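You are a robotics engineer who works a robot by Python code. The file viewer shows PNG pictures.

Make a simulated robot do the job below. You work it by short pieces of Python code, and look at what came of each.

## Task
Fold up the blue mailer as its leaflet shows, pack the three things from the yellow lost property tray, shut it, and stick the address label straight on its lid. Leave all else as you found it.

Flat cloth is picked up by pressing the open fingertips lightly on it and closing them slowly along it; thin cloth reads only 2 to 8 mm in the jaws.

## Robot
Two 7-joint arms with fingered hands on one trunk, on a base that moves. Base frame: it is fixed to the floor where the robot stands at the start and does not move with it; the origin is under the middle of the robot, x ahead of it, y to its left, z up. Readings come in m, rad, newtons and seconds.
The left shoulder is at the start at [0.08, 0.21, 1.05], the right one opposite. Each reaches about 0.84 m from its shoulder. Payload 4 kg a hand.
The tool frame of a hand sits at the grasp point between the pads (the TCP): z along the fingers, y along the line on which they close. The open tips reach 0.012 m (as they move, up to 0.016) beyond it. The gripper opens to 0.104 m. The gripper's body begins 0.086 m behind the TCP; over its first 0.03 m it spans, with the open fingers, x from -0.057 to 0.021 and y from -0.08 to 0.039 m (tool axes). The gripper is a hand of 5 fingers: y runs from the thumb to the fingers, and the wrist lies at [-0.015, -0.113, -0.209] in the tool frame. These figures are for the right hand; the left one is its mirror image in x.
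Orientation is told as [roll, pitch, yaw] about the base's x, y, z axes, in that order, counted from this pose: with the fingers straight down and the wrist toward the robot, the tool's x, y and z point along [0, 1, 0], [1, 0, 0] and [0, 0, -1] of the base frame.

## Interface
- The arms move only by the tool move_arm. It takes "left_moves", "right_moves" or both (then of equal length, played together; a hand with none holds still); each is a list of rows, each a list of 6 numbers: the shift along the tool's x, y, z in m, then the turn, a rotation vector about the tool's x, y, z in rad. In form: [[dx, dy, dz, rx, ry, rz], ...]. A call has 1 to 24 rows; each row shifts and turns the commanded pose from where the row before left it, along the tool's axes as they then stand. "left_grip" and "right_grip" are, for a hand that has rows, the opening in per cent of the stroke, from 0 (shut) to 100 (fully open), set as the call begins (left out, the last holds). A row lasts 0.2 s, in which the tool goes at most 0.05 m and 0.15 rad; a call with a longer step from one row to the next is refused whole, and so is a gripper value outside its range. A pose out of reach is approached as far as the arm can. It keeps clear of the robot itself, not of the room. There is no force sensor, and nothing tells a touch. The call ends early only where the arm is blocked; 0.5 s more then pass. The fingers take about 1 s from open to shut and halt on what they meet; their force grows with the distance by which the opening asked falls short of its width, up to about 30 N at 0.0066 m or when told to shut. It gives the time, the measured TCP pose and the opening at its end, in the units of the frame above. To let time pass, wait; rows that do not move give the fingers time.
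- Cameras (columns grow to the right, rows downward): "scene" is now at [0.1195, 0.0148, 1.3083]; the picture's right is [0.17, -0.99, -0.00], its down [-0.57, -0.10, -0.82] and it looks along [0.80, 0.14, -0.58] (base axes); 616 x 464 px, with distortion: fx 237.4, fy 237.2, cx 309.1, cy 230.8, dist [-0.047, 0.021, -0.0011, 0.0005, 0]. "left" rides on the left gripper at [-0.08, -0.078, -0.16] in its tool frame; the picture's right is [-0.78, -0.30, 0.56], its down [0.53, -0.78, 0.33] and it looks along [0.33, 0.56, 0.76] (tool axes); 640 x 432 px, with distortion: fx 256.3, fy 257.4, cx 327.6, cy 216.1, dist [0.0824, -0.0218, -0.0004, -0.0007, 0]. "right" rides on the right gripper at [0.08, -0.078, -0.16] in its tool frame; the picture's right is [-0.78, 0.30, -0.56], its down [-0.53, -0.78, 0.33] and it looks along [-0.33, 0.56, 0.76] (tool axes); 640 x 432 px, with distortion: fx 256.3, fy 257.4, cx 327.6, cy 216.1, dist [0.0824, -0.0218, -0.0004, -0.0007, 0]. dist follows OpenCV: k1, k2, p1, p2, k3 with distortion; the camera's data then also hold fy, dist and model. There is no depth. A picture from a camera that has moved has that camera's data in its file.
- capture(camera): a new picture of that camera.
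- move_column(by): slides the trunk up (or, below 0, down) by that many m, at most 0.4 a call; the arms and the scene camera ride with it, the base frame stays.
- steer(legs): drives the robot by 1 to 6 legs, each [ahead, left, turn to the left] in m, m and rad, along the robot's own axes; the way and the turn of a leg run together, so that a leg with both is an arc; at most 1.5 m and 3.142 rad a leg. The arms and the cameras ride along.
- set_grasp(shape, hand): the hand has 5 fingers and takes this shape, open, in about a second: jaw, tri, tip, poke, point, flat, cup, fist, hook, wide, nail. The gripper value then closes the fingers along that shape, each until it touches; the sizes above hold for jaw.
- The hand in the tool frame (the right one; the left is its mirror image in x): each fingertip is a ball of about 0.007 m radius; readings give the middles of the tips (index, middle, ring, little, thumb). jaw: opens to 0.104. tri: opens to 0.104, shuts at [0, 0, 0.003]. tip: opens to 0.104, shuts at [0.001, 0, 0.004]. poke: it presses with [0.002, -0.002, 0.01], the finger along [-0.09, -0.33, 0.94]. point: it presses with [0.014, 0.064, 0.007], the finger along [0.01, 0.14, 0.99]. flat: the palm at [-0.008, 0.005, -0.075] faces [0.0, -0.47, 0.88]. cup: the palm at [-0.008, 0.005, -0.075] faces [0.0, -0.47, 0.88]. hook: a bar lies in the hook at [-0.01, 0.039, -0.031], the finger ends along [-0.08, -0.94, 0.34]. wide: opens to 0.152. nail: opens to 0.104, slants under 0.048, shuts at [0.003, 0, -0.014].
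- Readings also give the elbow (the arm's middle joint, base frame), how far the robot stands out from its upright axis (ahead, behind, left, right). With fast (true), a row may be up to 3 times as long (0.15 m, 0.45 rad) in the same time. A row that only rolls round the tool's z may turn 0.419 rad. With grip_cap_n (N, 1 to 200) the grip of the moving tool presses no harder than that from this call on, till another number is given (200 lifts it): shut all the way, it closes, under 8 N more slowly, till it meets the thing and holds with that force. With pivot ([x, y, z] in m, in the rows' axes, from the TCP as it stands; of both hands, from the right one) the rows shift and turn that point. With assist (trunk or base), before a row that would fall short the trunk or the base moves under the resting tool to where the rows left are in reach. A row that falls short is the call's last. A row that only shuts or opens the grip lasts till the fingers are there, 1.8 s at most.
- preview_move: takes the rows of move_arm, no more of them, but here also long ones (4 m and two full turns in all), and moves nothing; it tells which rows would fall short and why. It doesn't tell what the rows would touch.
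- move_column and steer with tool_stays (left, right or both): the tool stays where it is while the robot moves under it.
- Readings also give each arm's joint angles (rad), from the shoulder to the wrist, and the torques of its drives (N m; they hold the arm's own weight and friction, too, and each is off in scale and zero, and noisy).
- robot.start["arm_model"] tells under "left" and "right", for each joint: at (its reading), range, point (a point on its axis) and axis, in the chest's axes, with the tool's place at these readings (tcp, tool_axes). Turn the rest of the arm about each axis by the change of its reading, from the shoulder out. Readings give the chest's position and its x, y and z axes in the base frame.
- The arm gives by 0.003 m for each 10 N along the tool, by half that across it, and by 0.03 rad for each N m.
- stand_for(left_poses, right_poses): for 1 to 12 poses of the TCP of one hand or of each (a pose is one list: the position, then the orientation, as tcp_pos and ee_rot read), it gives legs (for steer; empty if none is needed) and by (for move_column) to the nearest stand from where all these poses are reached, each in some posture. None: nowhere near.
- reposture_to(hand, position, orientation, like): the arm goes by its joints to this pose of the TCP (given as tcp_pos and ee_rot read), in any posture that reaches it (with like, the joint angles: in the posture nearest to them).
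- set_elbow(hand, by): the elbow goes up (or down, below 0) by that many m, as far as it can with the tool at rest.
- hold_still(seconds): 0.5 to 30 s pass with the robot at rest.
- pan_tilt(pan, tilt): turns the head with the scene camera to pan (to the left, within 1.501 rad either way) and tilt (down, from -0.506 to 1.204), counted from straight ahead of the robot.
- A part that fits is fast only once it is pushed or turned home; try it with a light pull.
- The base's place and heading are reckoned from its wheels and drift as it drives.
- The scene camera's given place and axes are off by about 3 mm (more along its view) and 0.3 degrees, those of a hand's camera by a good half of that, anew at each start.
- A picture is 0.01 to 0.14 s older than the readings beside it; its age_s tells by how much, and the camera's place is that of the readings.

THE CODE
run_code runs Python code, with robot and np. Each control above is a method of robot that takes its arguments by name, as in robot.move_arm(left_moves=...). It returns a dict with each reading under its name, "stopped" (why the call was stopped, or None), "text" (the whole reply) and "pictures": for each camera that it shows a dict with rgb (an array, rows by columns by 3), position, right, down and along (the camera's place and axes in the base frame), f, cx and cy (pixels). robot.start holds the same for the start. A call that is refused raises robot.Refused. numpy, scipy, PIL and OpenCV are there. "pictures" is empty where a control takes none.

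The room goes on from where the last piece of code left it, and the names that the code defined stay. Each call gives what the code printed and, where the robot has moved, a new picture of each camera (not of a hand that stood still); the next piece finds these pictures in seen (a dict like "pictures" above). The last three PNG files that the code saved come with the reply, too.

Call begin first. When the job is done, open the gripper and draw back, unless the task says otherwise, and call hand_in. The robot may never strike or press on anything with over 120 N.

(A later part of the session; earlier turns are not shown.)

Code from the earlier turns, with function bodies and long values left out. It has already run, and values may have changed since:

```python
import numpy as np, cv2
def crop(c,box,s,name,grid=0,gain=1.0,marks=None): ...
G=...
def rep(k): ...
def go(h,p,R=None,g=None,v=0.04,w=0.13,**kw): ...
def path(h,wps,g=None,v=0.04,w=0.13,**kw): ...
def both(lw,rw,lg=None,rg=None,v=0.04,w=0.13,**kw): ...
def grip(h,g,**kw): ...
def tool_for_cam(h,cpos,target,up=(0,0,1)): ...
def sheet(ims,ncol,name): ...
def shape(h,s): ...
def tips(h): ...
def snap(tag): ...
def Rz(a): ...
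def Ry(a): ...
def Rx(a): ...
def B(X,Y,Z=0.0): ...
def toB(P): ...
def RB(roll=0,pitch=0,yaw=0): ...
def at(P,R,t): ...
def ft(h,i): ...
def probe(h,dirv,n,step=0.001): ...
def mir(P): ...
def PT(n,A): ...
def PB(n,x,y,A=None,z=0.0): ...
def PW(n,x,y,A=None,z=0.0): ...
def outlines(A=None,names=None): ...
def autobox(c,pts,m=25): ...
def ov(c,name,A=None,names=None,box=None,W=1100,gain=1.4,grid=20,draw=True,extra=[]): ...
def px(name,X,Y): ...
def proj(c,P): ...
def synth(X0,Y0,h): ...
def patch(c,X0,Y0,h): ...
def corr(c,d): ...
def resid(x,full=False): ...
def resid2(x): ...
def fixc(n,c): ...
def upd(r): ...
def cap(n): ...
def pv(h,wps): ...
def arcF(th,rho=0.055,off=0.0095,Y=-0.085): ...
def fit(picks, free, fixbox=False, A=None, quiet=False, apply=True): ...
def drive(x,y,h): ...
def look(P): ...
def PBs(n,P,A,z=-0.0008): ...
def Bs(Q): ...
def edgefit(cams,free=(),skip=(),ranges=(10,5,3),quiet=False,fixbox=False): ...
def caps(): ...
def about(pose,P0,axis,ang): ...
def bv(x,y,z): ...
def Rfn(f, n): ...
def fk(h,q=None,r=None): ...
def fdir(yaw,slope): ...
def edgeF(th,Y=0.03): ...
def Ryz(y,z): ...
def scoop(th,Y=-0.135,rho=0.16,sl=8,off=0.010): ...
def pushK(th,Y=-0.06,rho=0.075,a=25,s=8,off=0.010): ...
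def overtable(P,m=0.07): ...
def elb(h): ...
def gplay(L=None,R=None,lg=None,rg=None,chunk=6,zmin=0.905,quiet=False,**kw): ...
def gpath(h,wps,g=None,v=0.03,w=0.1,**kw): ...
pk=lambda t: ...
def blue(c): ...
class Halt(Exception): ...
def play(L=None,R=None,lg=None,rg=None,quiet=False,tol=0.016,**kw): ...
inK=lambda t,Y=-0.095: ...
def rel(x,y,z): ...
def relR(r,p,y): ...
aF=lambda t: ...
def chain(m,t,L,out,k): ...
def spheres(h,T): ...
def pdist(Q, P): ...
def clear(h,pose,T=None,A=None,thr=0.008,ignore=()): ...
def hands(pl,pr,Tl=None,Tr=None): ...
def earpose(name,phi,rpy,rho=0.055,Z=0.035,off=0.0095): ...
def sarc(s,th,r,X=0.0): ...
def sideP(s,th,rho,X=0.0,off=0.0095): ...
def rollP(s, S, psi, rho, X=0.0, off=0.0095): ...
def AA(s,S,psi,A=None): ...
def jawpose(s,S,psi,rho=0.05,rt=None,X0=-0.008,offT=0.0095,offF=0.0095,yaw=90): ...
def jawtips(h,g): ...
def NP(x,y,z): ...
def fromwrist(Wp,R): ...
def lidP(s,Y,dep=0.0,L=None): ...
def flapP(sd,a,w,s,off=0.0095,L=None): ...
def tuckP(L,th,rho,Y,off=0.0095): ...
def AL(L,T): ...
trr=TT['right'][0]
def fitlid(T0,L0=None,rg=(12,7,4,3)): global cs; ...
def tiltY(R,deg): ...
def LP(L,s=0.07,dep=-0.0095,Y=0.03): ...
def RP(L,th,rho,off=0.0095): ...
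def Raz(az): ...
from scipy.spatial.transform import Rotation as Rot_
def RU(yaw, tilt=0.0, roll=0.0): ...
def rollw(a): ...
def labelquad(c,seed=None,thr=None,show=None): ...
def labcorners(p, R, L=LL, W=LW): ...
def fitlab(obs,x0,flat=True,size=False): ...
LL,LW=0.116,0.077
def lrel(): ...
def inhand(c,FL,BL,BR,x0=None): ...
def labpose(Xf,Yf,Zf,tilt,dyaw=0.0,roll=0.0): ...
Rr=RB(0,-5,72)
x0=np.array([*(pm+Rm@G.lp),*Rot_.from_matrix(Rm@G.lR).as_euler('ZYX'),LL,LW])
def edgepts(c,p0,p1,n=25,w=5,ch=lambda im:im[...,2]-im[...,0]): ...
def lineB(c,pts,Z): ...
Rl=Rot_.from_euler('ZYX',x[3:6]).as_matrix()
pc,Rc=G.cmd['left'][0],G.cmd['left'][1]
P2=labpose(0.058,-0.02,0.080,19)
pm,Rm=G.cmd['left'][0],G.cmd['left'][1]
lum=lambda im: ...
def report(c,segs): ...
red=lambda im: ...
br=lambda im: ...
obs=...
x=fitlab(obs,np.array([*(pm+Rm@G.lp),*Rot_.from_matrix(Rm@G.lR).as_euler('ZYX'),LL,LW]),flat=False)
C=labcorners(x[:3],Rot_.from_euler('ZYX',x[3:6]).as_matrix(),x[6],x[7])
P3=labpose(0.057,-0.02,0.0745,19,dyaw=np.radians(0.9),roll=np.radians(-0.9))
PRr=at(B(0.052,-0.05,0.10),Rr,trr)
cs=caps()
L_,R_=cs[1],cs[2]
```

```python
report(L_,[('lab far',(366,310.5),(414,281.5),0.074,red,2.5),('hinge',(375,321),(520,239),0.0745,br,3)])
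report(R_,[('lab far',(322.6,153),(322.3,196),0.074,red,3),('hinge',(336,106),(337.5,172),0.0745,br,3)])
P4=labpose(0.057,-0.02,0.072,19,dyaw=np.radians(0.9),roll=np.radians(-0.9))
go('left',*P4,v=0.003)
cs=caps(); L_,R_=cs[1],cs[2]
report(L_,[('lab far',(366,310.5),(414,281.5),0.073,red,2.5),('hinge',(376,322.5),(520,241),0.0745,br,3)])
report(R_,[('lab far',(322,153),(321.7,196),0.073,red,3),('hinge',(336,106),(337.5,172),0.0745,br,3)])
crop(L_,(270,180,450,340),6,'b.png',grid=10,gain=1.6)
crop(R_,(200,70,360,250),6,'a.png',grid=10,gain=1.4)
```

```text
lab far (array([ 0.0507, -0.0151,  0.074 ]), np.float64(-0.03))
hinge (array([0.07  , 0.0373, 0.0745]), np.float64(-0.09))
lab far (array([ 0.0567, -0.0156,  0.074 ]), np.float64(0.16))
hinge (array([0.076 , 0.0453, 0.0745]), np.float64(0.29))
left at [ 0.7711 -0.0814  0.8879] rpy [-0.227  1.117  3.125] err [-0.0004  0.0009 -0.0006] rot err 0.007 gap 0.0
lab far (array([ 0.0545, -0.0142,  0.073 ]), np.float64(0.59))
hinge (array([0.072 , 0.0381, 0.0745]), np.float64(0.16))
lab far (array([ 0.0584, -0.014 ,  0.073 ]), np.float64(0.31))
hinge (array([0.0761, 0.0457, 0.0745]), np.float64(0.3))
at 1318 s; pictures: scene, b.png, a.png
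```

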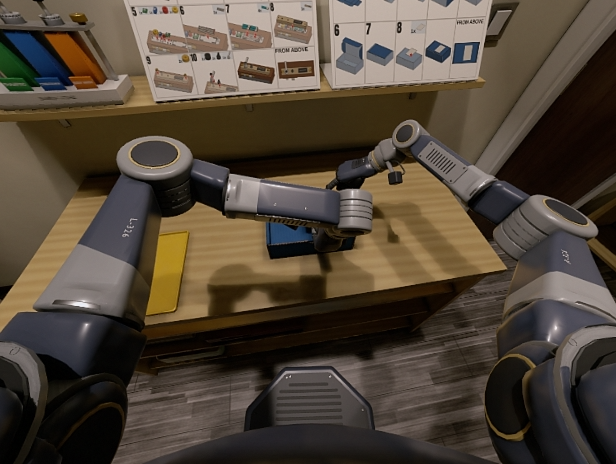

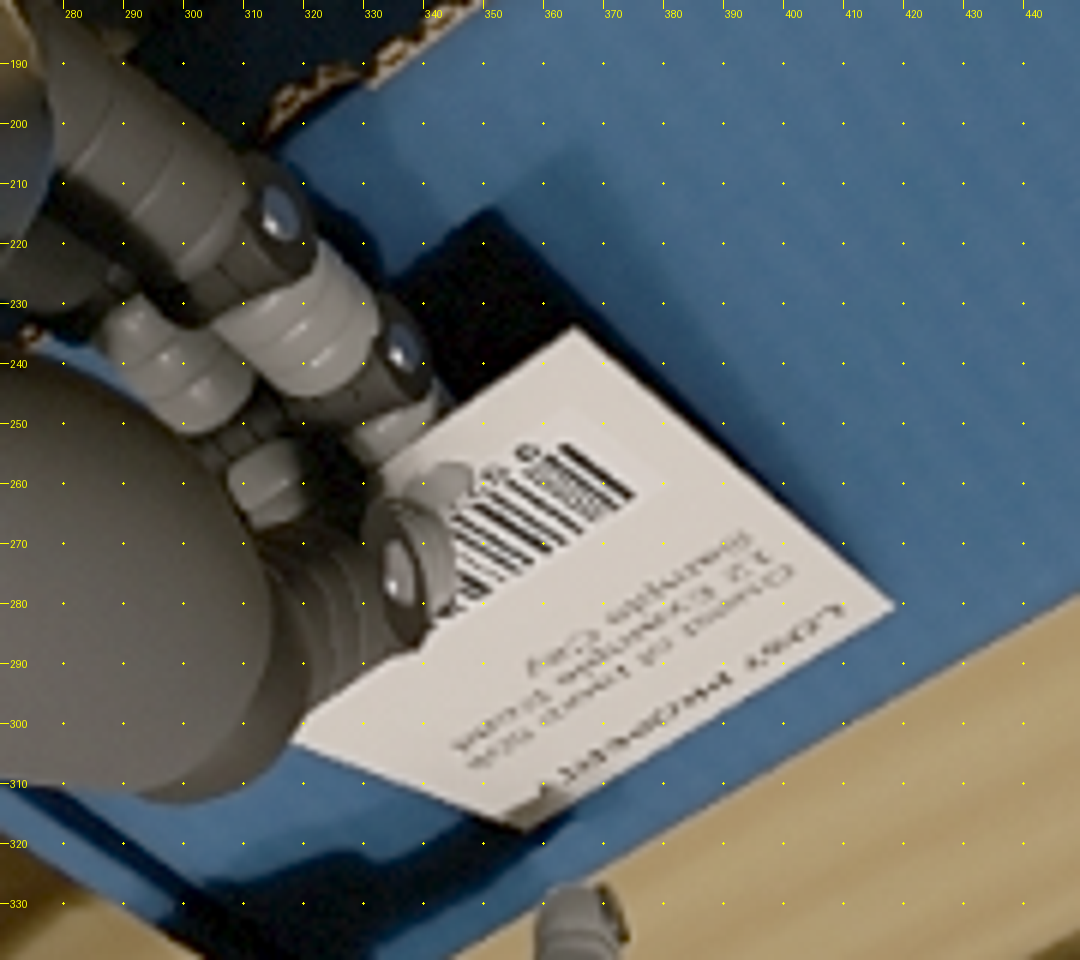

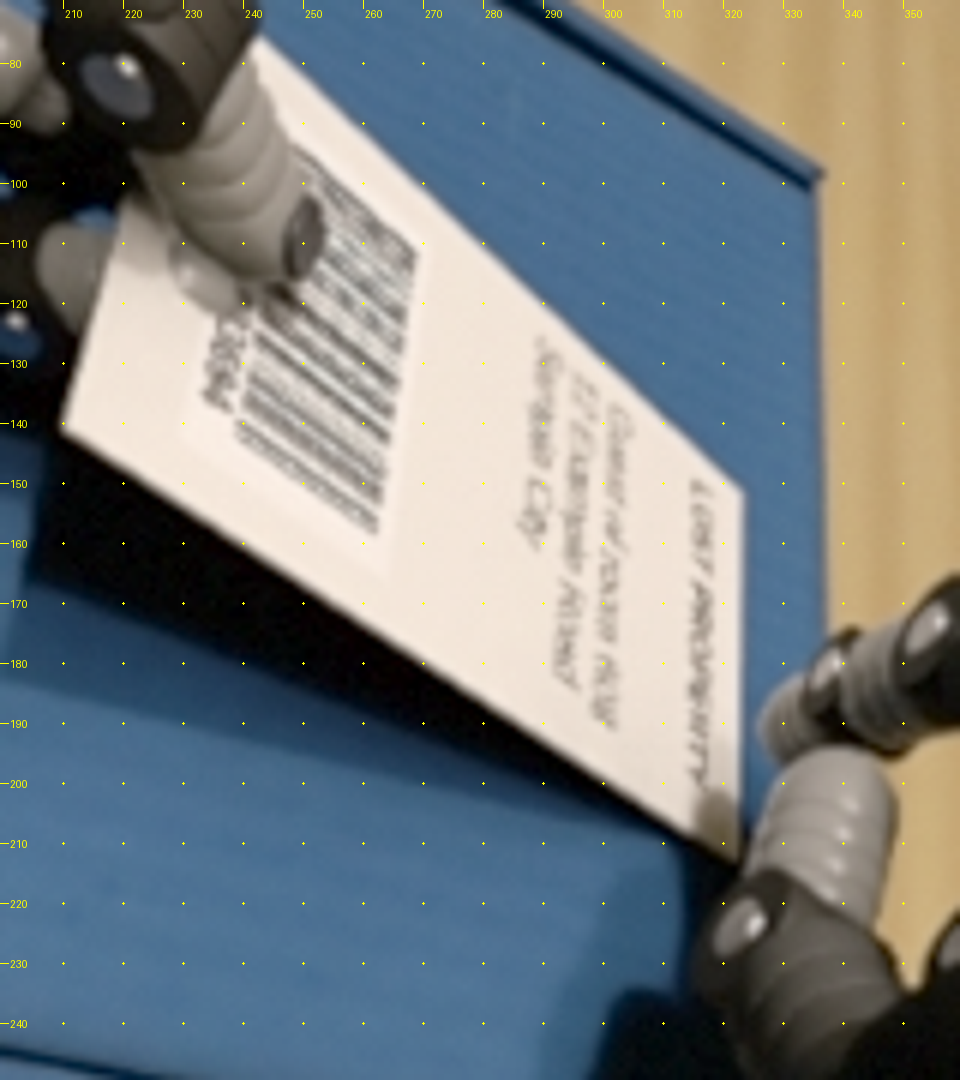

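```python
print(trr)
go('right',*at(B(0.051,-0.02,0.092),Rr,trr),v=0.008)
print(toB(tips('right')[0]))
go('right',*at(B(0.051,-0.02,0.0815),Rr,trr),v=0.003)
print(toB(tips('right')[0]),G.last['right_fingertips'][0],G.last['right_joint torques'])
cs=caps(); L_,R_=cs[1],cs[2]
crop(L_,(270,180,450,340),6,'b.png',grid=10,gain=1.6)
crop(R_,(200,70,370,260),6,'a.png',grid=10,gain=1.4)
```

```text
[0.0142 0.0633 0.0004]
right at [ 0.8704 -0.1306  0.8699] rpy [-0.002 -0.08   1.434] err [-0.0001  0.0008  0.    ] rot err 0.008 gap 0.0001
[ 0.0512 -0.0191  0.0917]
right at [ 0.8718 -0.1316  0.8586] rpy [-0.002 -0.082  1.434] err [ 0.0013 -0.0002 -0.0008] rot err 0.007 gap 0.0001
[ 0.0524 -0.0203  0.0806] [0.0139, 0.0635, 0.0002] [-0.03, 14.32, 3.72, 2.01, 0.6, 0.39, -0.01]
at 1320 s; pictures: scene, right, b.png, a.png
```

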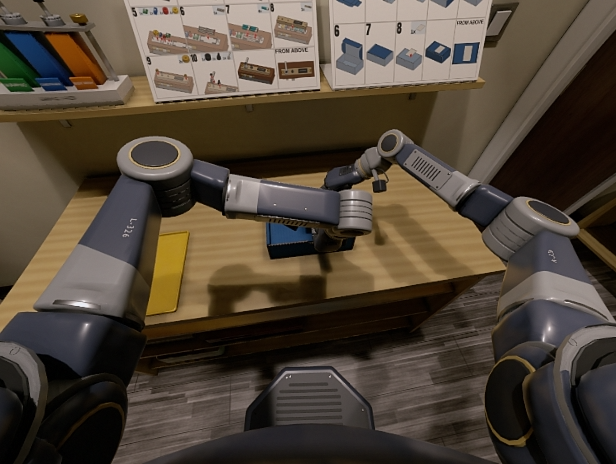

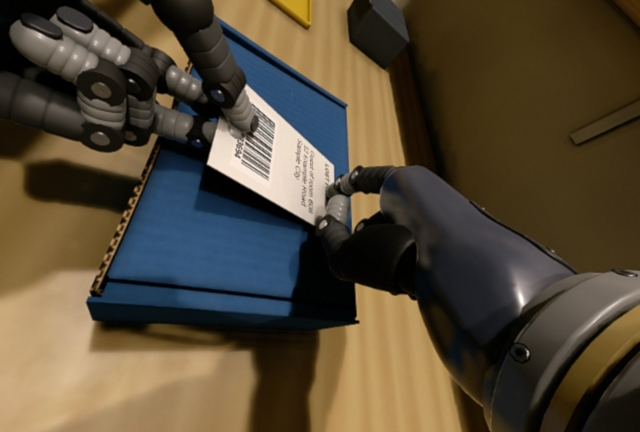

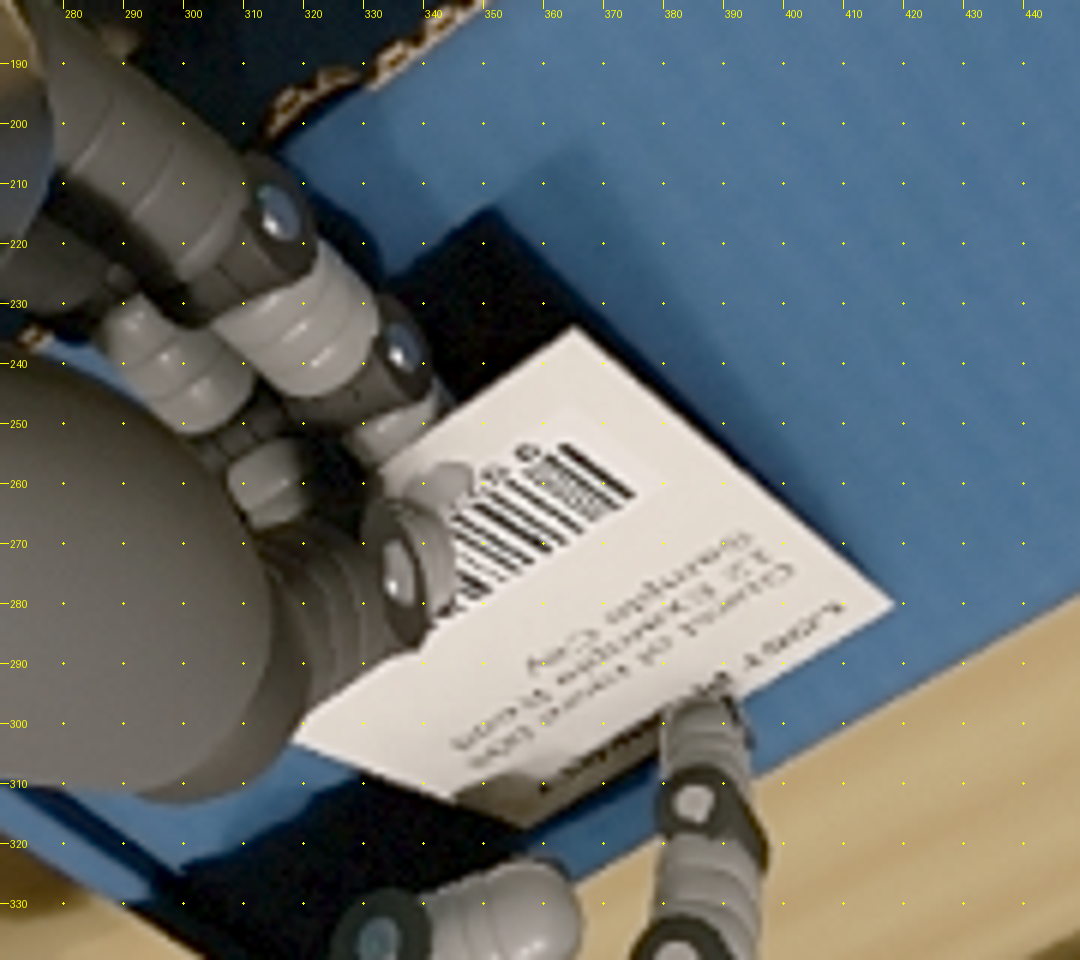

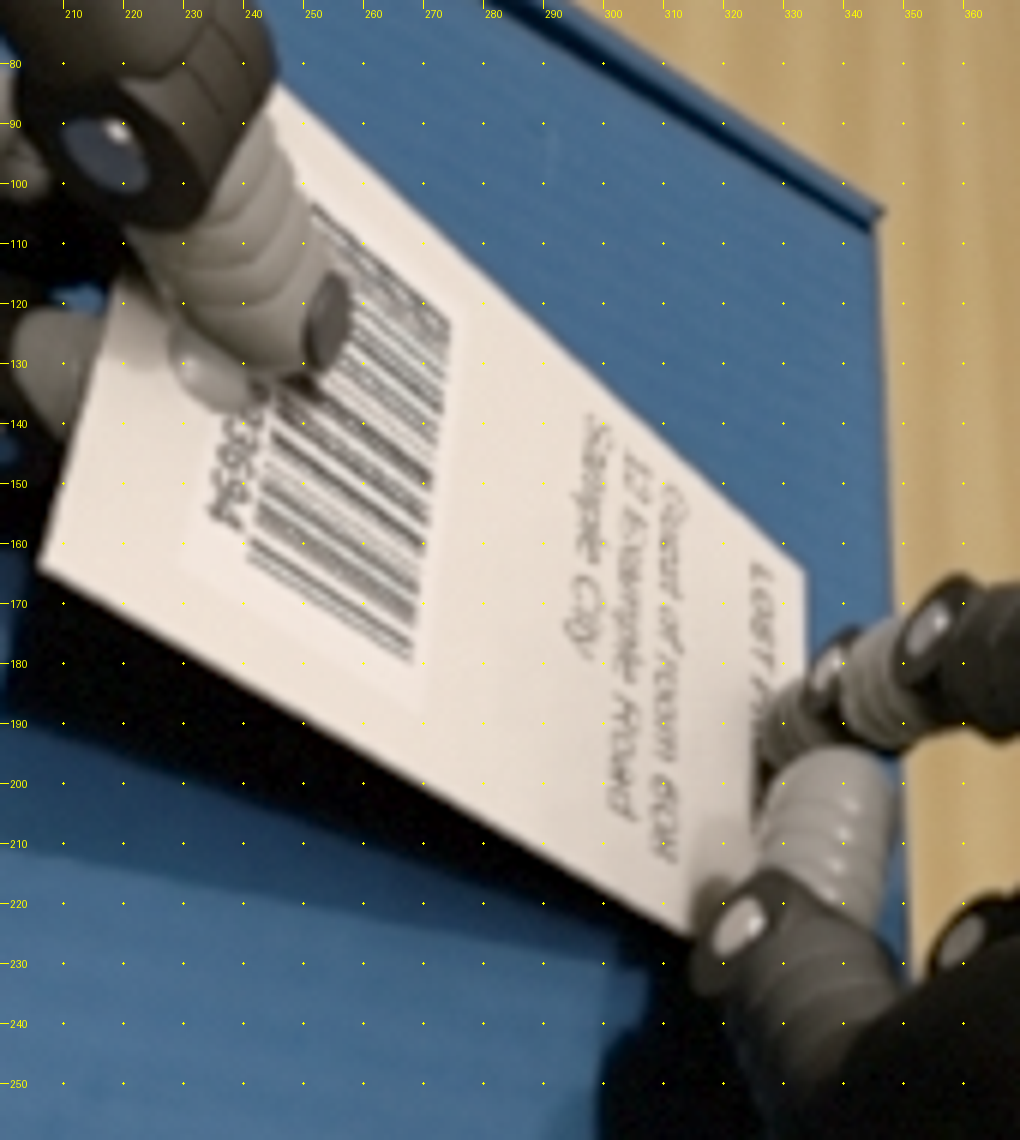

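```python
go('right',*at(B(0.050,-0.02,0.0802),Rr,trr),v=0.003)
print(toB(tips('right')[0]),G.last['right_fingertips'][0],G.last['right_joint torques'])
grip('left',13)
print([np.round(toB(t),4).tolist() for t in tips('left')[[0,1,4]]])
cs=caps(); L_,R_=cs[1],cs[2]
crop(L_,(270,180,450,340),6,'b.png',grid=10,gain=1.6)
crop(R_,(170,70,370,260),5,'a.png',grid=10,gain=1.4)
```

```text
right at [ 0.8686 -0.1306  0.8586] rpy [-0.002 -0.084  1.433] err [-0.0009  0.001   0.0005] rot err 0.004 gap 0.0001
[ 0.0498 -0.0196  0.0811] [0.0133, 0.0629, -0.0002] [-0.5, 13.82, 4.31, 1.75, 0.64, 0.18, -0.08]
left at [ 0.7704 -0.0808  0.8872] rpy [-0.227  1.117  3.125] err [-0.0011  0.0015 -0.0013] rot err 0.007 gap 0.0146
[[-0.0472, -0.0086, 0.0915], [-0.0468, -0.0243, 0.0889], [-0.0356, -0.02, 0.1161]]
at 1322 s; pictures: scene, right, left, b.png, a.png
```

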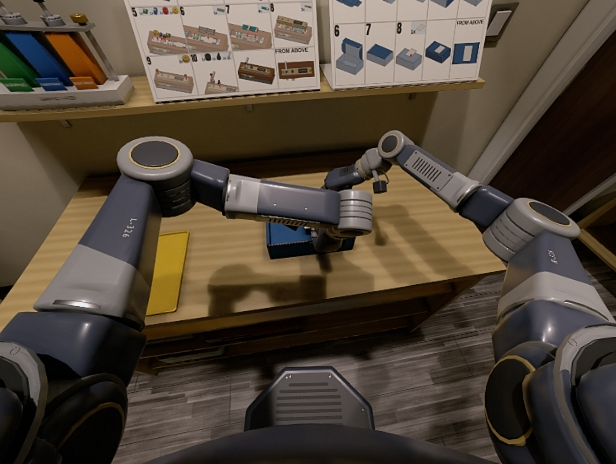

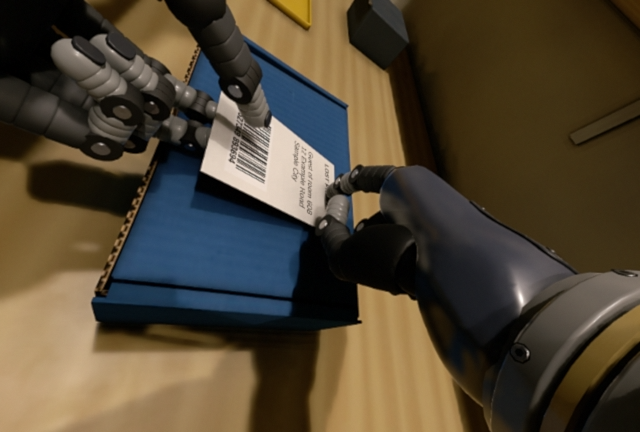

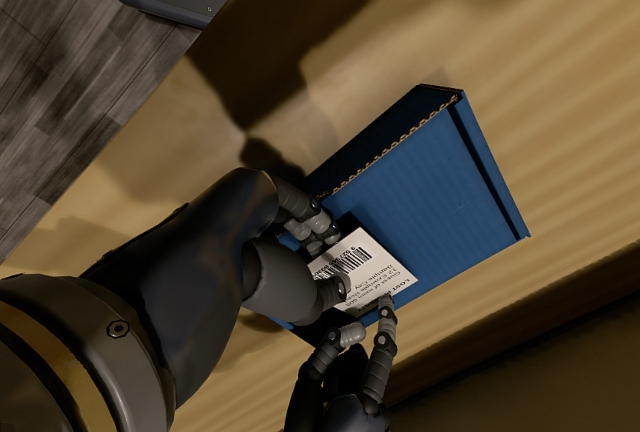

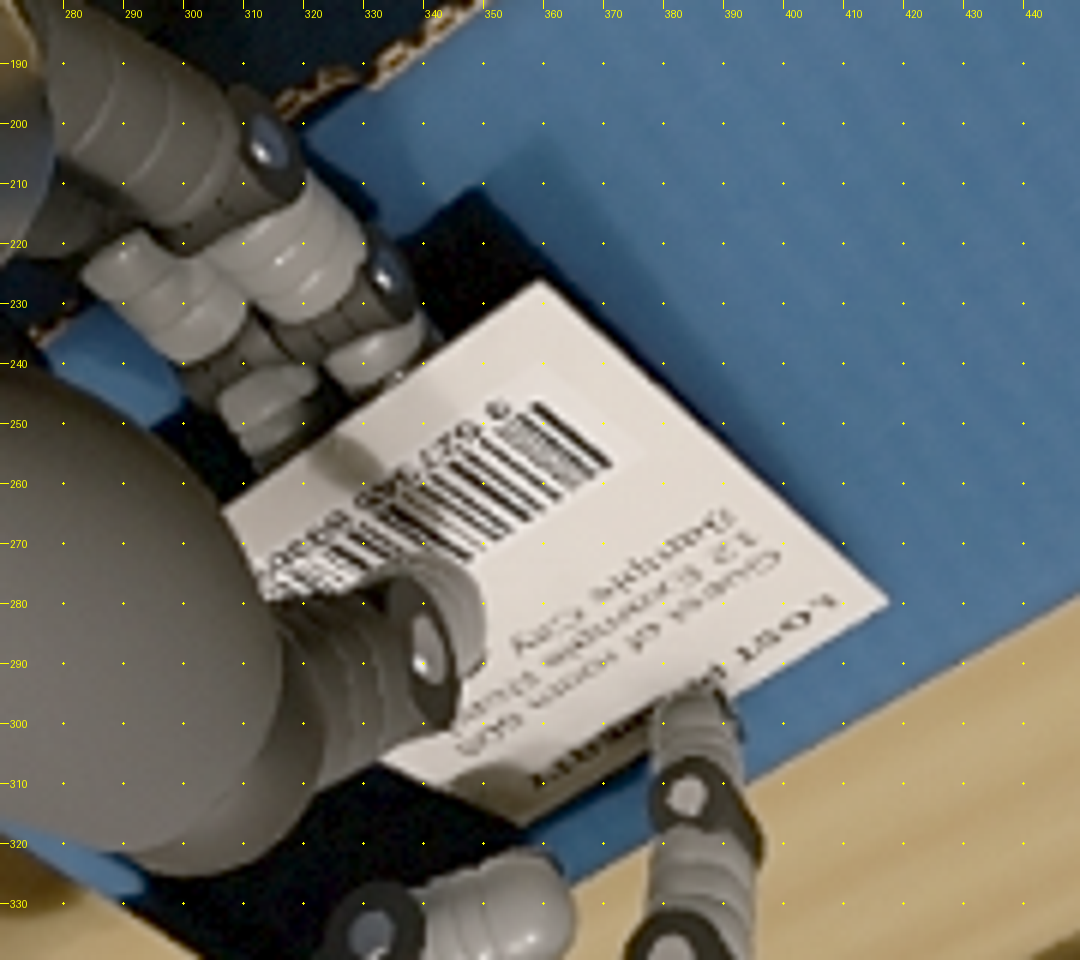

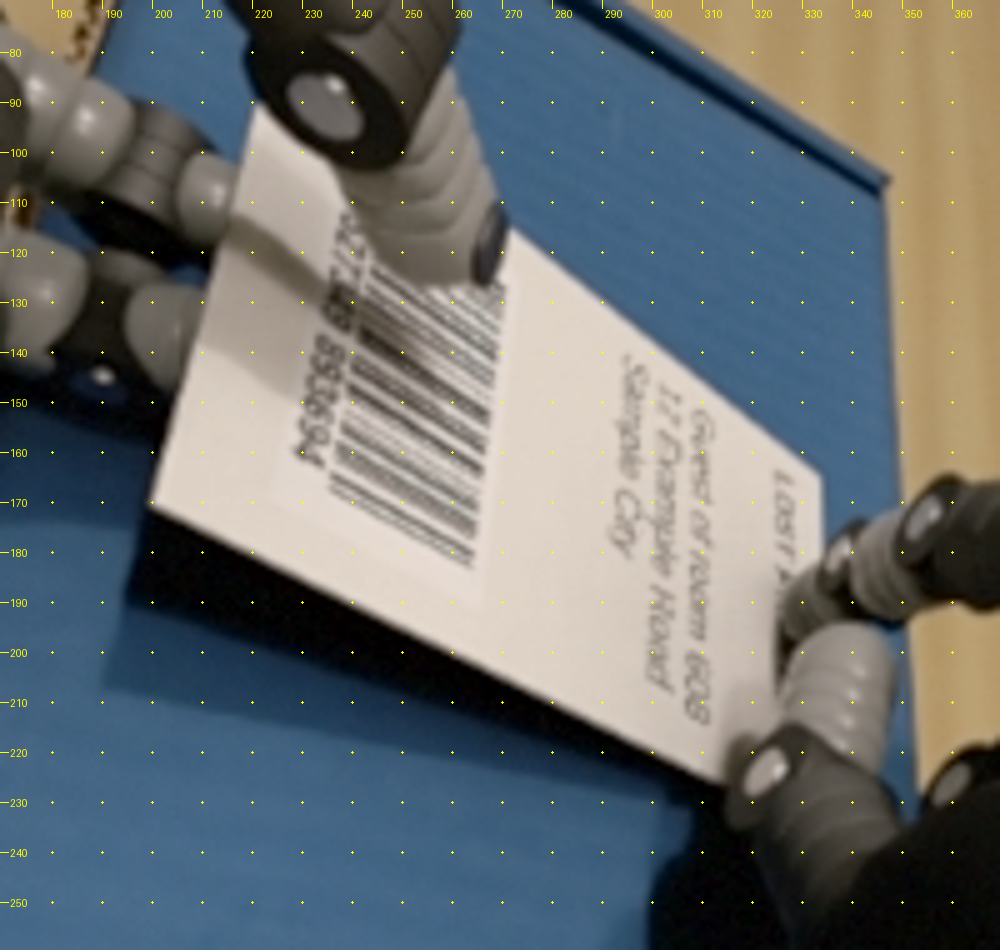

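```python
pl,Rl_=G.cmd['left'][0].copy(),G.cmd['left'][1].copy()
both([(pl+bv(-0.010,0,0),Rl_)],[at(B(0.050,-0.02,0.0797),Rr,trr)],v=0.003)
c1_=cap('right')
go('left',pl+bv(-0.024,0,0),Rl_,v=0.003)
print([np.round(toB(t),4).tolist() for t in tips('left')[[0,1,4]]], toB(tips('right')[0]))
cs=caps(); L_,R_=cs[1],cs[2]
crop(c1_,(150,70,370,260),5,'c.png',grid=10,gain=1.4)
crop(L_,(270,180,460,340),6,'b.png',grid=10,gain=1.6)
crop(R_,(150,70,370,260),5,'a.png',grid=10,gain=1.4)
```

```text
left at [ 0.7618 -0.0838  0.8877] rpy [-0.227  1.117  3.125] err [ 0.0001  0.0002 -0.0008] rot err 0.007 gap 0.0145
right at [ 0.8687 -0.1306  0.8583] rpy [ 0.    -0.086  1.433] err [-0.0008  0.001   0.0007] rot err 0.003 gap 0.0001
left at [ 0.7482 -0.0856  0.888 ] rpy [-0.225  1.117  3.127] err [ 0.0003  0.0008 -0.0005] rot err 0.006 gap 0.0145
[[-0.0701, -0.0086, 0.0924], [-0.0695, -0.0253, 0.0897], [-0.0583, -0.0209, 0.1169]] [ 0.0491 -0.0206  0.0809]
at 1325 s; pictures: scene, left, c.png, b.png, a.png
```

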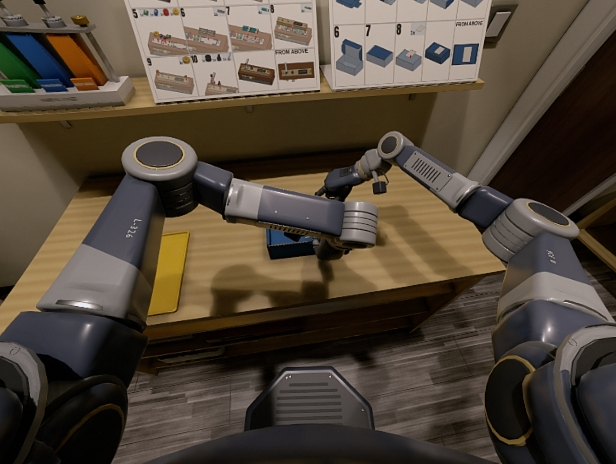

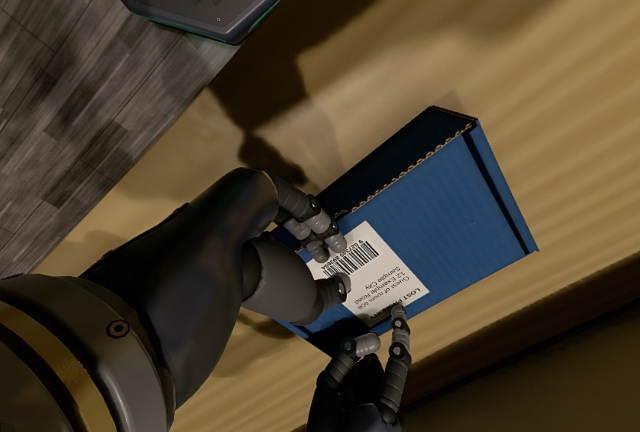

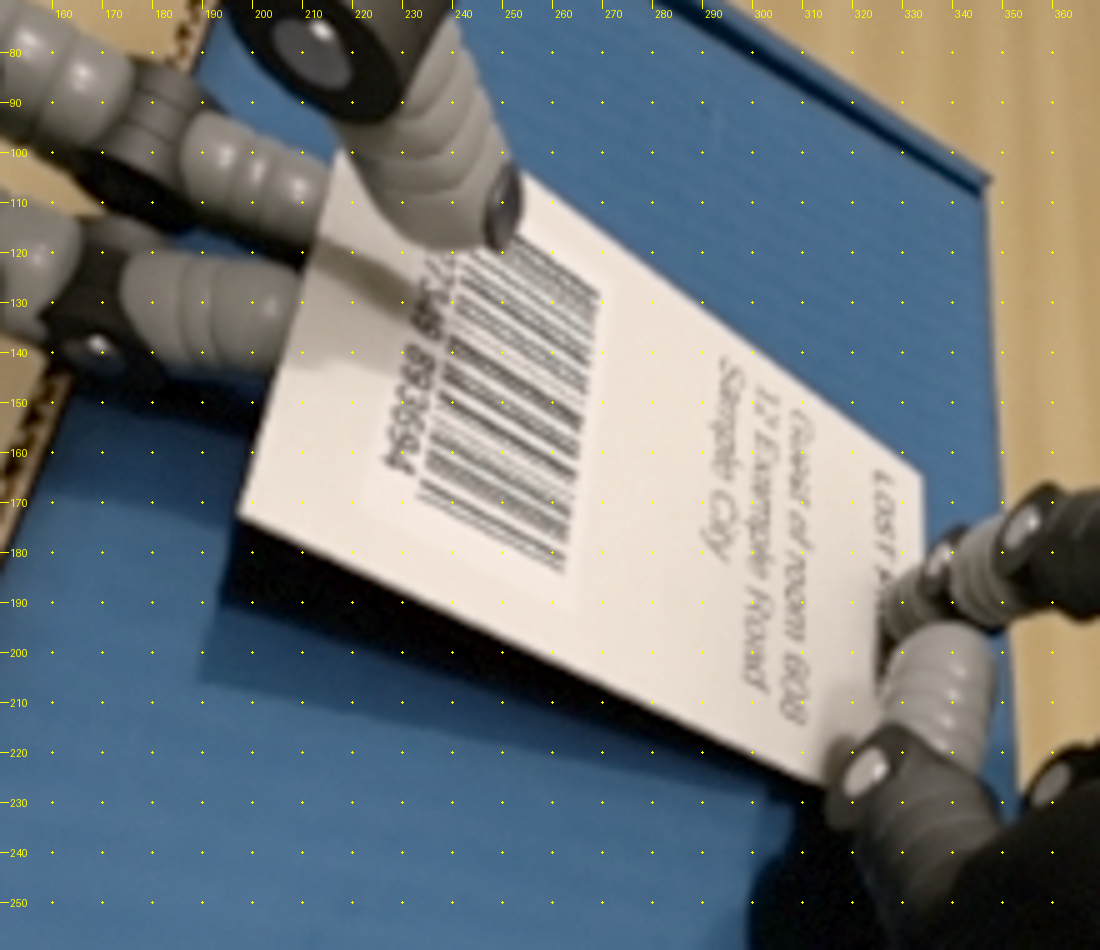

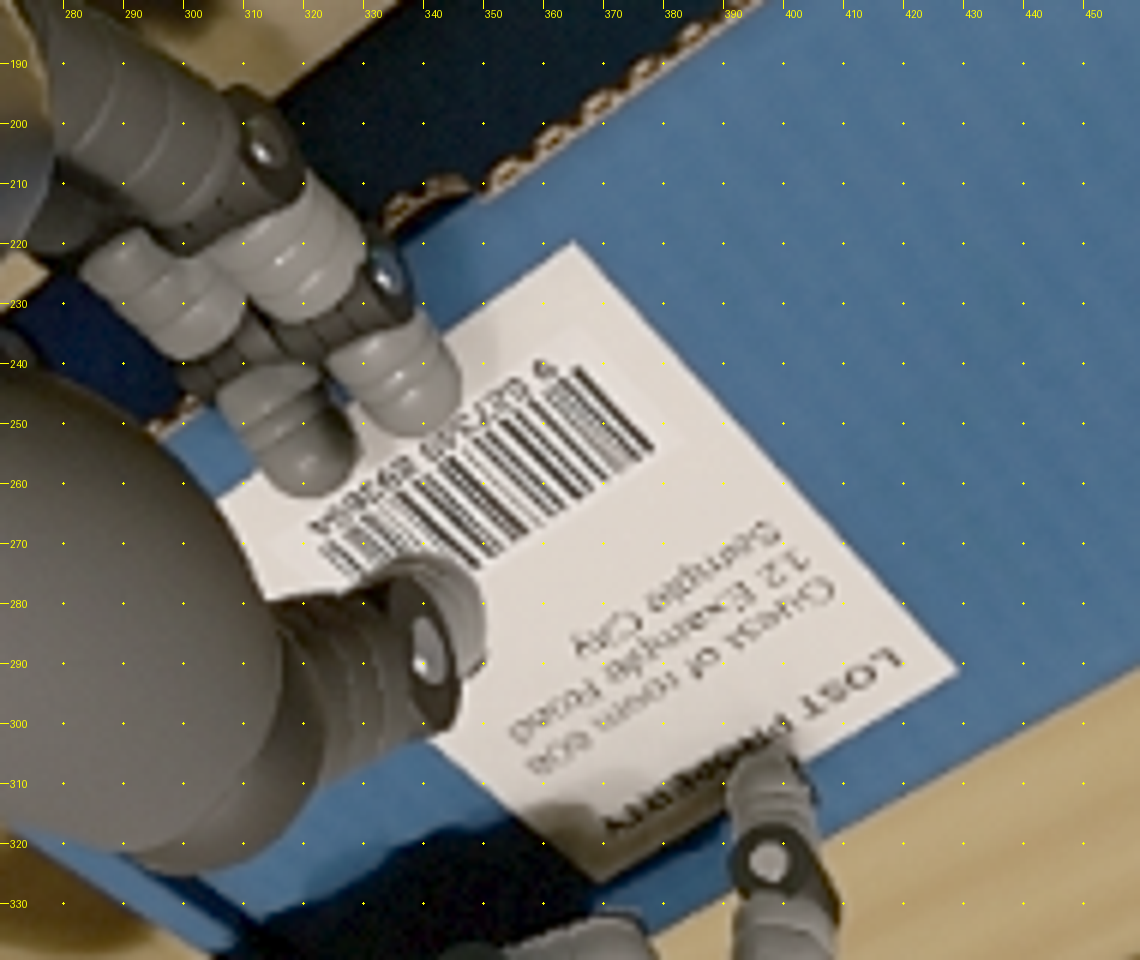

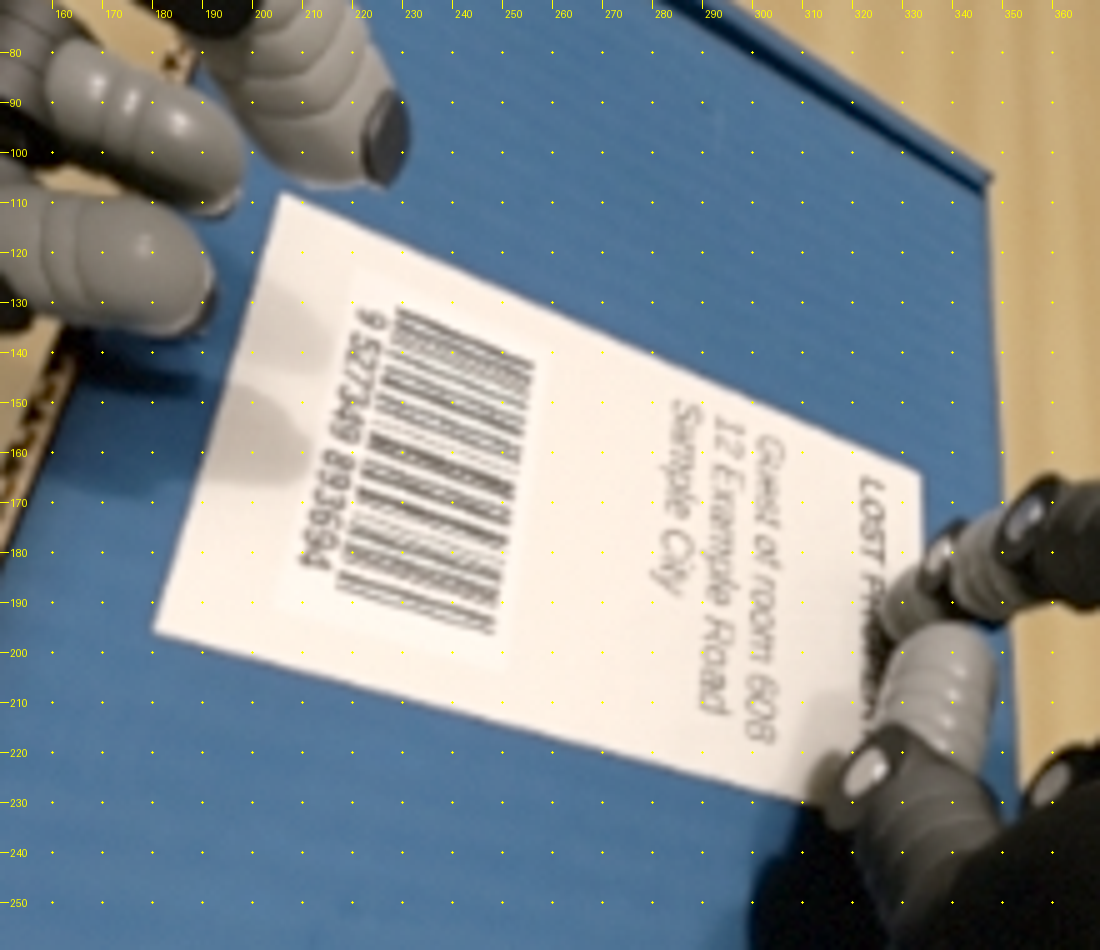

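```python
obs=[(L_,'FL',365,219.3),(L_,'BL',429.6,291.3),(L_,'BR',369.5,326.8),(R_,'FL',205.8,107.7),(R_,'FR',179.7,195.8),(R_,'BL',333.8,164)]
x=fitlab(obs,np.array([*B(-0.058,-0.02,0.069),G.box[2],-0.04,0,LL,LW]),flat=False)
C=labcorners(x[:3],Rot_.from_euler('ZYX',x[3:6]).as_matrix(),x[6],x[7])
print({k:np.round(toB(v),4).tolist() for k,v in C.items()}, 'dyaw',np.degrees(x[3]-G.box[2]),'tilt',np.degrees(x[4]),'roll',np.degrees(x[5]))
pl,Rl_=G.cmd['left'][0].copy(),G.cmd['left'][1].copy()
go('left',pl+bv(-0.03,0,0.02),Rl_,v=0.01)
gpath('left',[(pl+bv(-0.07,0.0,0.05),Rl_)],v=0.02)
cs=caps()
```

```text
fit [ 0.7576 -0.0883  0.8503  0.1886 -0.0311  0.0145  0.116   0.077 ] res [ 0.7  0.6  0.8  0.8  0.4 -0.1 -0.4  0.4 -0.3 -0.1 -1.2  0.4]
{'FL': [-0.0594, 0.0159, 0.0679], 'FR': [-0.0581, -0.0611, 0.0667], 'BL': [0.0566, 0.0178, 0.0715], 'BR': [0.0578, -0.0592, 0.0704]} dyaw 0.9200063970262967 tilt -1.7846528722510568 roll 0.8302047641083214
left at [ 0.719  -0.0918  0.9089] rpy [-0.225  1.117  3.125] err [ 0.0007 -0.0002  0.0004] rot err 0.005 gap 0.0145
left at [ 0.6781 -0.0966  0.9383] rpy [-0.225  1.117  3.125] err [-0.0008  0.0018 -0.0002] rot err 0.005 gap 0.0145
  elbow [0.6279, 0.1288, 1.1818]
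at 1327 s; pictures: scene, left
```

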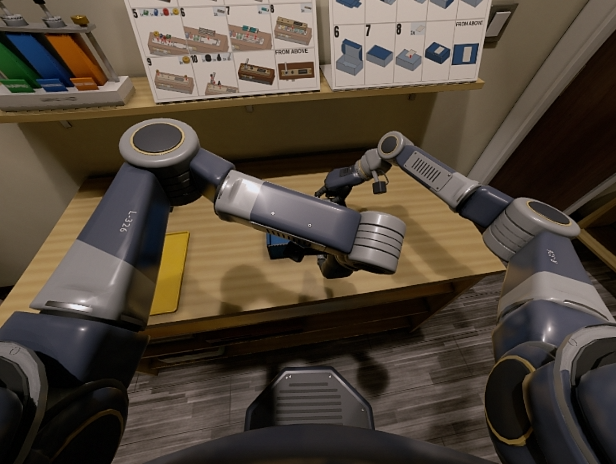

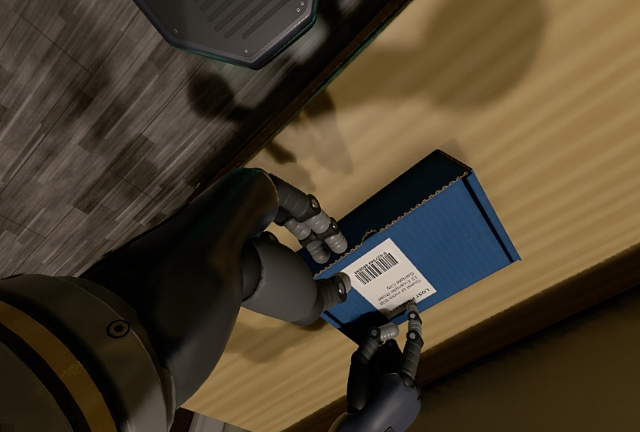

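```python
gpath('left',[(np.array([0.69,0.10,0.97]),RU(-0.15,25))],v=0.025)
def zc(X): return 0.0815+0.045*(X-0.05)
def press(X,Y,d=0.003,hold=0.6,verbose=True):
    p=toB(G.cmd['right'][0]+G.cmd['right'][1]@trr)
    path('right',[at(B(p[0],p[1],0.092),Rr,trr),at(B(X,Y,0.092),Rr,trr),at(B(X,Y,zc(X)+0.003),Rr,trr)],v=0.012)
    t0=np.array(G.last['right_joint torques'])
    go('right',*at(B(X,Y,zc(X)-d),Rr,trr),v=0.002)
    upd(robot.hold_still(seconds=hold))
    print('  press',X,Y,'cmdZ',round(zc(X)-d,4),'tip',np.round(toB(tips('right')[0]),4),'dtq',np.round(np.array(G.last['right_joint torques'])-t0,1))
print(hands(G.cmd['left'],at(B(-0.045,0.005,0.075),Rr,trr)),clear('right',at(B(-0.045,-0.045,0.074),Rr,trr),thr=0.012))
press(0.0,-0.021,0.003,1.0)
cs=caps()
```

```text
left at [0.6886 0.1002 0.9691] rpy [-0.003  1.133  2.99 ] err [-0.0014  0.0002 -0.0009] rot err 0.002 gap 0.0145
  elbow [0.4705, 0.3974, 1.1971]
middletip/index0 167 ['lid/indextip -5']
right at [ 0.8205 -0.1418  0.8622] rpy [ 0.    -0.084  1.433] err [ 0.0001 -0.0007  0.0021] rot err 0.004 gap 0.0961
right at [ 0.8212 -0.1419  0.8543] rpy [ 0.    -0.086  1.433] err [ 0.0008 -0.0008  0.0002] rot err 0.003 gap 0.0961
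  press 0.0 -0.021 cmdZ 0.0762 tip [ 0.0013 -0.0227  0.0771] dtq [ 0.3 -0.6 -1.1 -0.  -0.2 -0.1  0. ]
at 1335 s; pictures: scene, right, left
```

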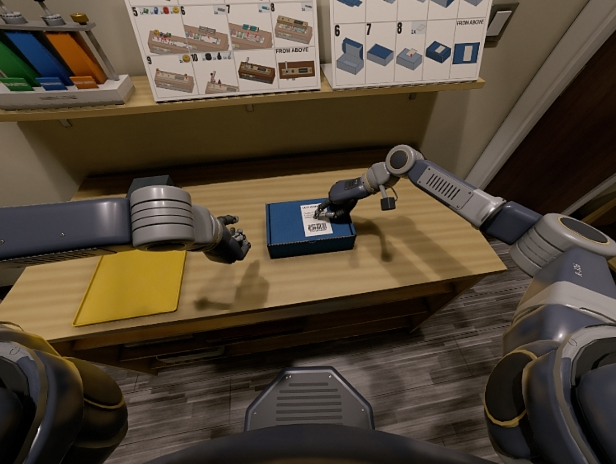

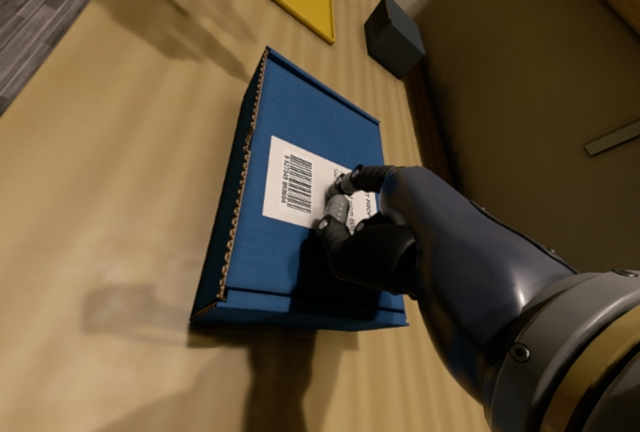

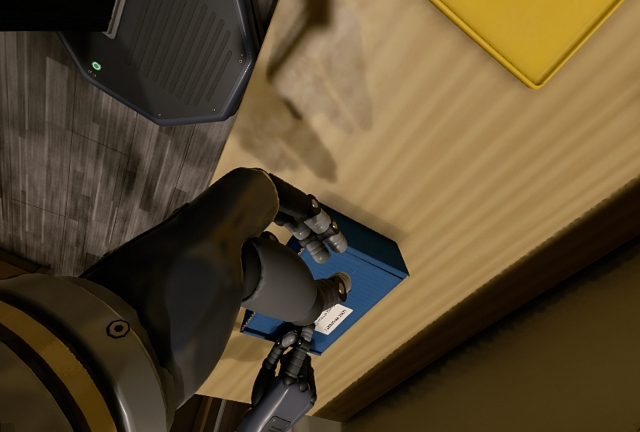

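```python
def tq(n=3):
    a=[]
    for i in range(n):
        upd(robot.hold_still(seconds=0.5)); a.append(G.last['right_joint torques'])
    return np.mean(a,0)
t0=tq(2); print(np.round(t0,2))
for d in (0.0045,0.006,0.0075):
    go('right',*at(B(0,-0.021,zc(0)-d),Rr,trr),v=0.002)
    t=tq(2)
    print(d,'tip',np.round(toB(tips('right')[0]),4),G.last['right_fingertips'][0],'dtq',np.round(t-t0,1))
    if (t-t0)[1]<-3: break
cs=caps()
crop(cs[2],(180,30,420,340),3,'a.png',gain=1.6)
```

```text
[-0.17 13.4   4.56  2.22  0.5   0.46 -0.  ]
right at [ 0.8218 -0.1413  0.8522] rpy [-0.001 -0.09   1.433] err [ 0.0014 -0.0002 -0.0004] rot err 0.004 gap 0.0959
0.0045 tip [ 0.0009 -0.022   0.0753] [0.014, 0.0625, 0.0001] dtq [-0.  -0.3 -0.8  0.3 -0.2 -0.1 -0. ]
right at [ 0.8215 -0.1409  0.8522] rpy [-0.001 -0.095  1.433] err [0.0011 0.0002 0.0011] rot err 0.008 gap 0.0002
0.006 tip [ 0.0011 -0.0219  0.0753] [0.014, 0.0625, 0.0001] dtq [ 0.4 -1.3 -1.7 -0.3 -0.6 -0.3 -0.1]
right at [ 0.8218 -0.1415  0.8523] rpy [-0.001 -0.097  1.433] err [ 0.0014 -0.0004  0.0027] rot err 0.010 gap 0.0
0.0075 tip [ 0.0003 -0.0212  0.0752] [0.0137, 0.0629, 0.0003] dtq [-0.5 -1.9 -2.  -0.3 -0.5 -0.3 -0. ]
at 1341 s; pictures: scene, right, a.png
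```

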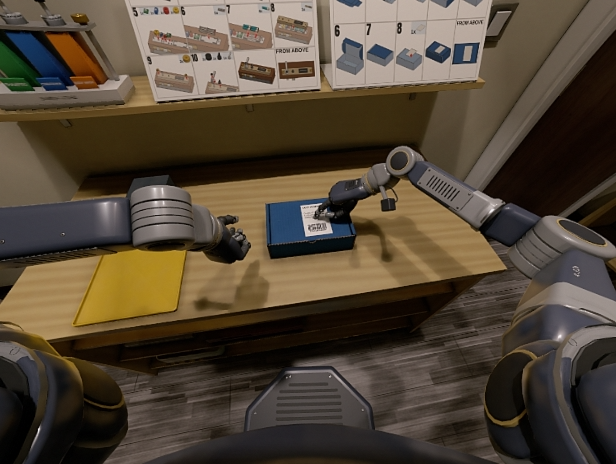

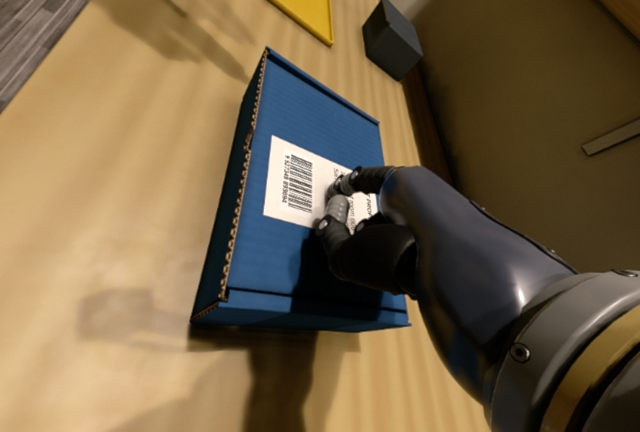

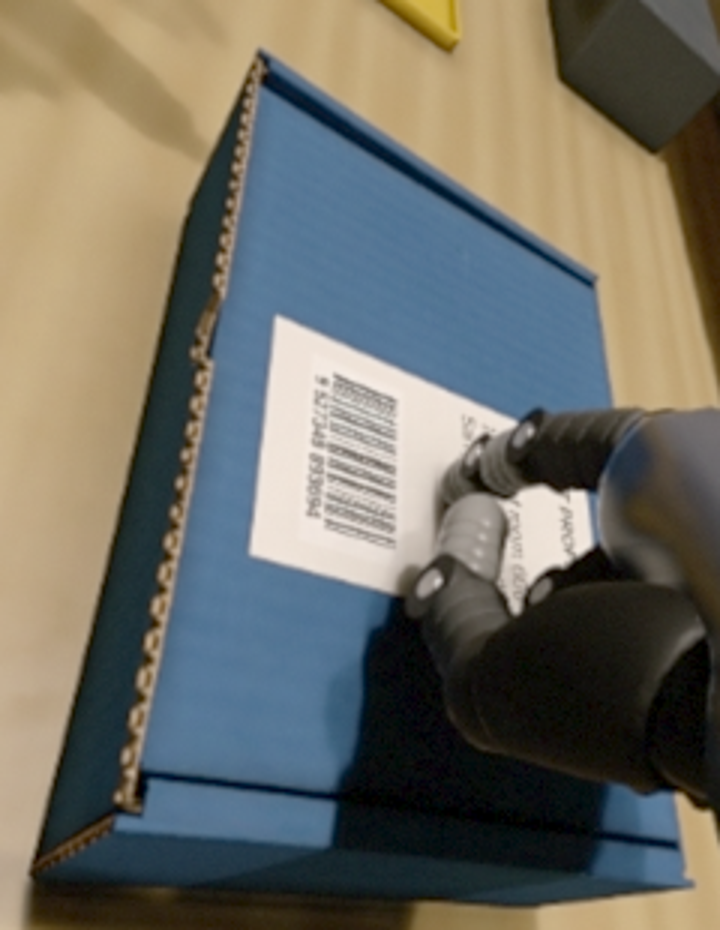

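```python
go('right',*at(B(0,-0.021,zc(0)-0.009),Rr,trr),v=0.002)
print(np.round(tq(2)-t0,1),np.round(toB(tips('right')[0]),4))
def zc(X): return 0.0755+0.075*X
for X,Y in [(-0.044,-0.021),(-0.044,0.005),(-0.044,-0.048),(0.044,-0.047),(0.044,0.006),(0.044,-0.02)]:
    press(X,Y,0.004,0.8)
p=toB(G.cmd['right'][0]+G.cmd['right'][1]@trr)
go('right',*at(B(p[0],p[1],0.095),Rr,trr),v=0.006)
go('right',*at(B(0.05,-0.06,0.14),Rr,trr),v=0.02)
cs=caps()
crop(cs[2],(130,30,370,300),4,'a.png',gain=1.6,grid=20)
```

```text
right at [ 0.8209 -0.1395  0.8502] rpy [ 0.    -0.102  1.433] err [0.0005 0.0016 0.0021] rot err 0.015 gap 0.096
[-0.  -1.8 -2.6 -0.4 -0.8 -0.5 -0.1] [-0.0003 -0.0195  0.0742]
right at [ 0.7773 -0.1483  0.8526] rpy [ 0.    -0.087  1.433] err [ 0.0002  0.0004 -0.0005] rot err 0.003 gap 0.0
right at [ 0.7768 -0.1505  0.8501] rpy [ 0.    -0.1    1.432] err [-0.0003 -0.0018  0.004 ] rot err 0.013 gap 0.0
  press -0.044 -0.021 cmdZ 0.0682 tip [-0.0432 -0.0206  0.0731] dtq [-0.8 -1.1 -3.  -0.9 -1.  -0.6 -0. ]
right at [ 0.7724 -0.1237  0.8534] rpy [ 0.001 -0.086  1.433] err [-0.0002 -0.0006  0.0003] rot err 0.003 gap 0.0959
right at [ 0.7721 -0.1252  0.8491] rpy [-0.001 -0.101  1.432] err [-0.0005 -0.0021  0.003 ] rot err 0.014 gap 0.0001
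  press -0.044 0.005 cmdZ 0.0682 tip [-0.0421  0.0038  0.0745] dtq [-0.1 -1.5 -3.  -0.6 -0.6 -0.6 -0.1]
right at [ 0.7816 -0.1759  0.8531] rpy [ 0.    -0.088  1.433] err [-0.0001 -0.0006  0.    ] rot err 0.003 gap 0.0001
right at [ 0.781  -0.1763  0.8497] rpy [ 0.001 -0.103  1.432] err [-0.0007 -0.001   0.0036] rot err 0.016 gap 0.0001
  press -0.044 -0.048 cmdZ 0.0682 tip [-0.0449 -0.0487  0.0726] dtq [ 0.  -1.1 -2.7 -0.4 -0.8 -0.6 -0.1]
right at [ 0.8686 -0.1602  0.8601] rpy [ 0.    -0.086  1.435] err [ 0.0004 -0.001   0.0004] rot err 0.005 gap 0.0001
right at [ 0.8688 -0.1598  0.8548] rpy [ 0.    -0.094  1.433] err [ 0.0006 -0.0006  0.0021] rot err 0.007 gap 0.0001
  press 0.044 -0.047 cmdZ 0.0748 tip [ 0.0441 -0.0471  0.0779] dtq [-0.4 -0.2 -1.  -0.5 -0.5 -0.3 -0.1]
right at [ 0.8587 -0.1096  0.8578] rpy [ 0.    -0.084  1.435] err [-0.0004 -0.0026 -0.0019] rot err 0.006 gap 0.096
right at [ 0.8578 -0.1082  0.8543] rpy [ 0.    -0.088  1.431] err [-0.0013 -0.0012  0.0016] rot err 0.001 gap 0.096
  press 0.044 0.006 cmdZ 0.0748 tip [0.0417 0.005  0.0774] dtq [ 0.4 -1.1 -0.7 -0.1 -0.3 -0.1 -0. ]
right at [ 0.8637 -0.1334  0.8593] rpy [ 0.001 -0.085  1.434] err [ 0.0001 -0.0008 -0.0004] rot err 0.004 gap 0.096
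right at [ 0.8638 -0.1351  0.8547] rpy [-0.002 -0.091  1.433] err [ 0.0002 -0.0025  0.002 ] rot err 0.005 gap 0.0
  press 0.044 -0.02 cmdZ 0.0748 tip [ 0.0445 -0.0235  0.0774] dtq [-0.1 -1.5 -1.4 -1.  -0.5 -0.1 -0.1]
right at [ 0.8637 -0.1325  0.8709] rpy [ 0.    -0.085  1.435] err [ 0.0001  0.0001 -0.002 ] rot err 0.005 gap 0.0
right at [ 0.8768 -0.1728  0.9177] rpy [-0.002 -0.085  1.435] err [ 0.0004 -0.0018 -0.0002] rot err 0.005 gap 0.0
at 1369 s; pictures: scene, right, a.png
```

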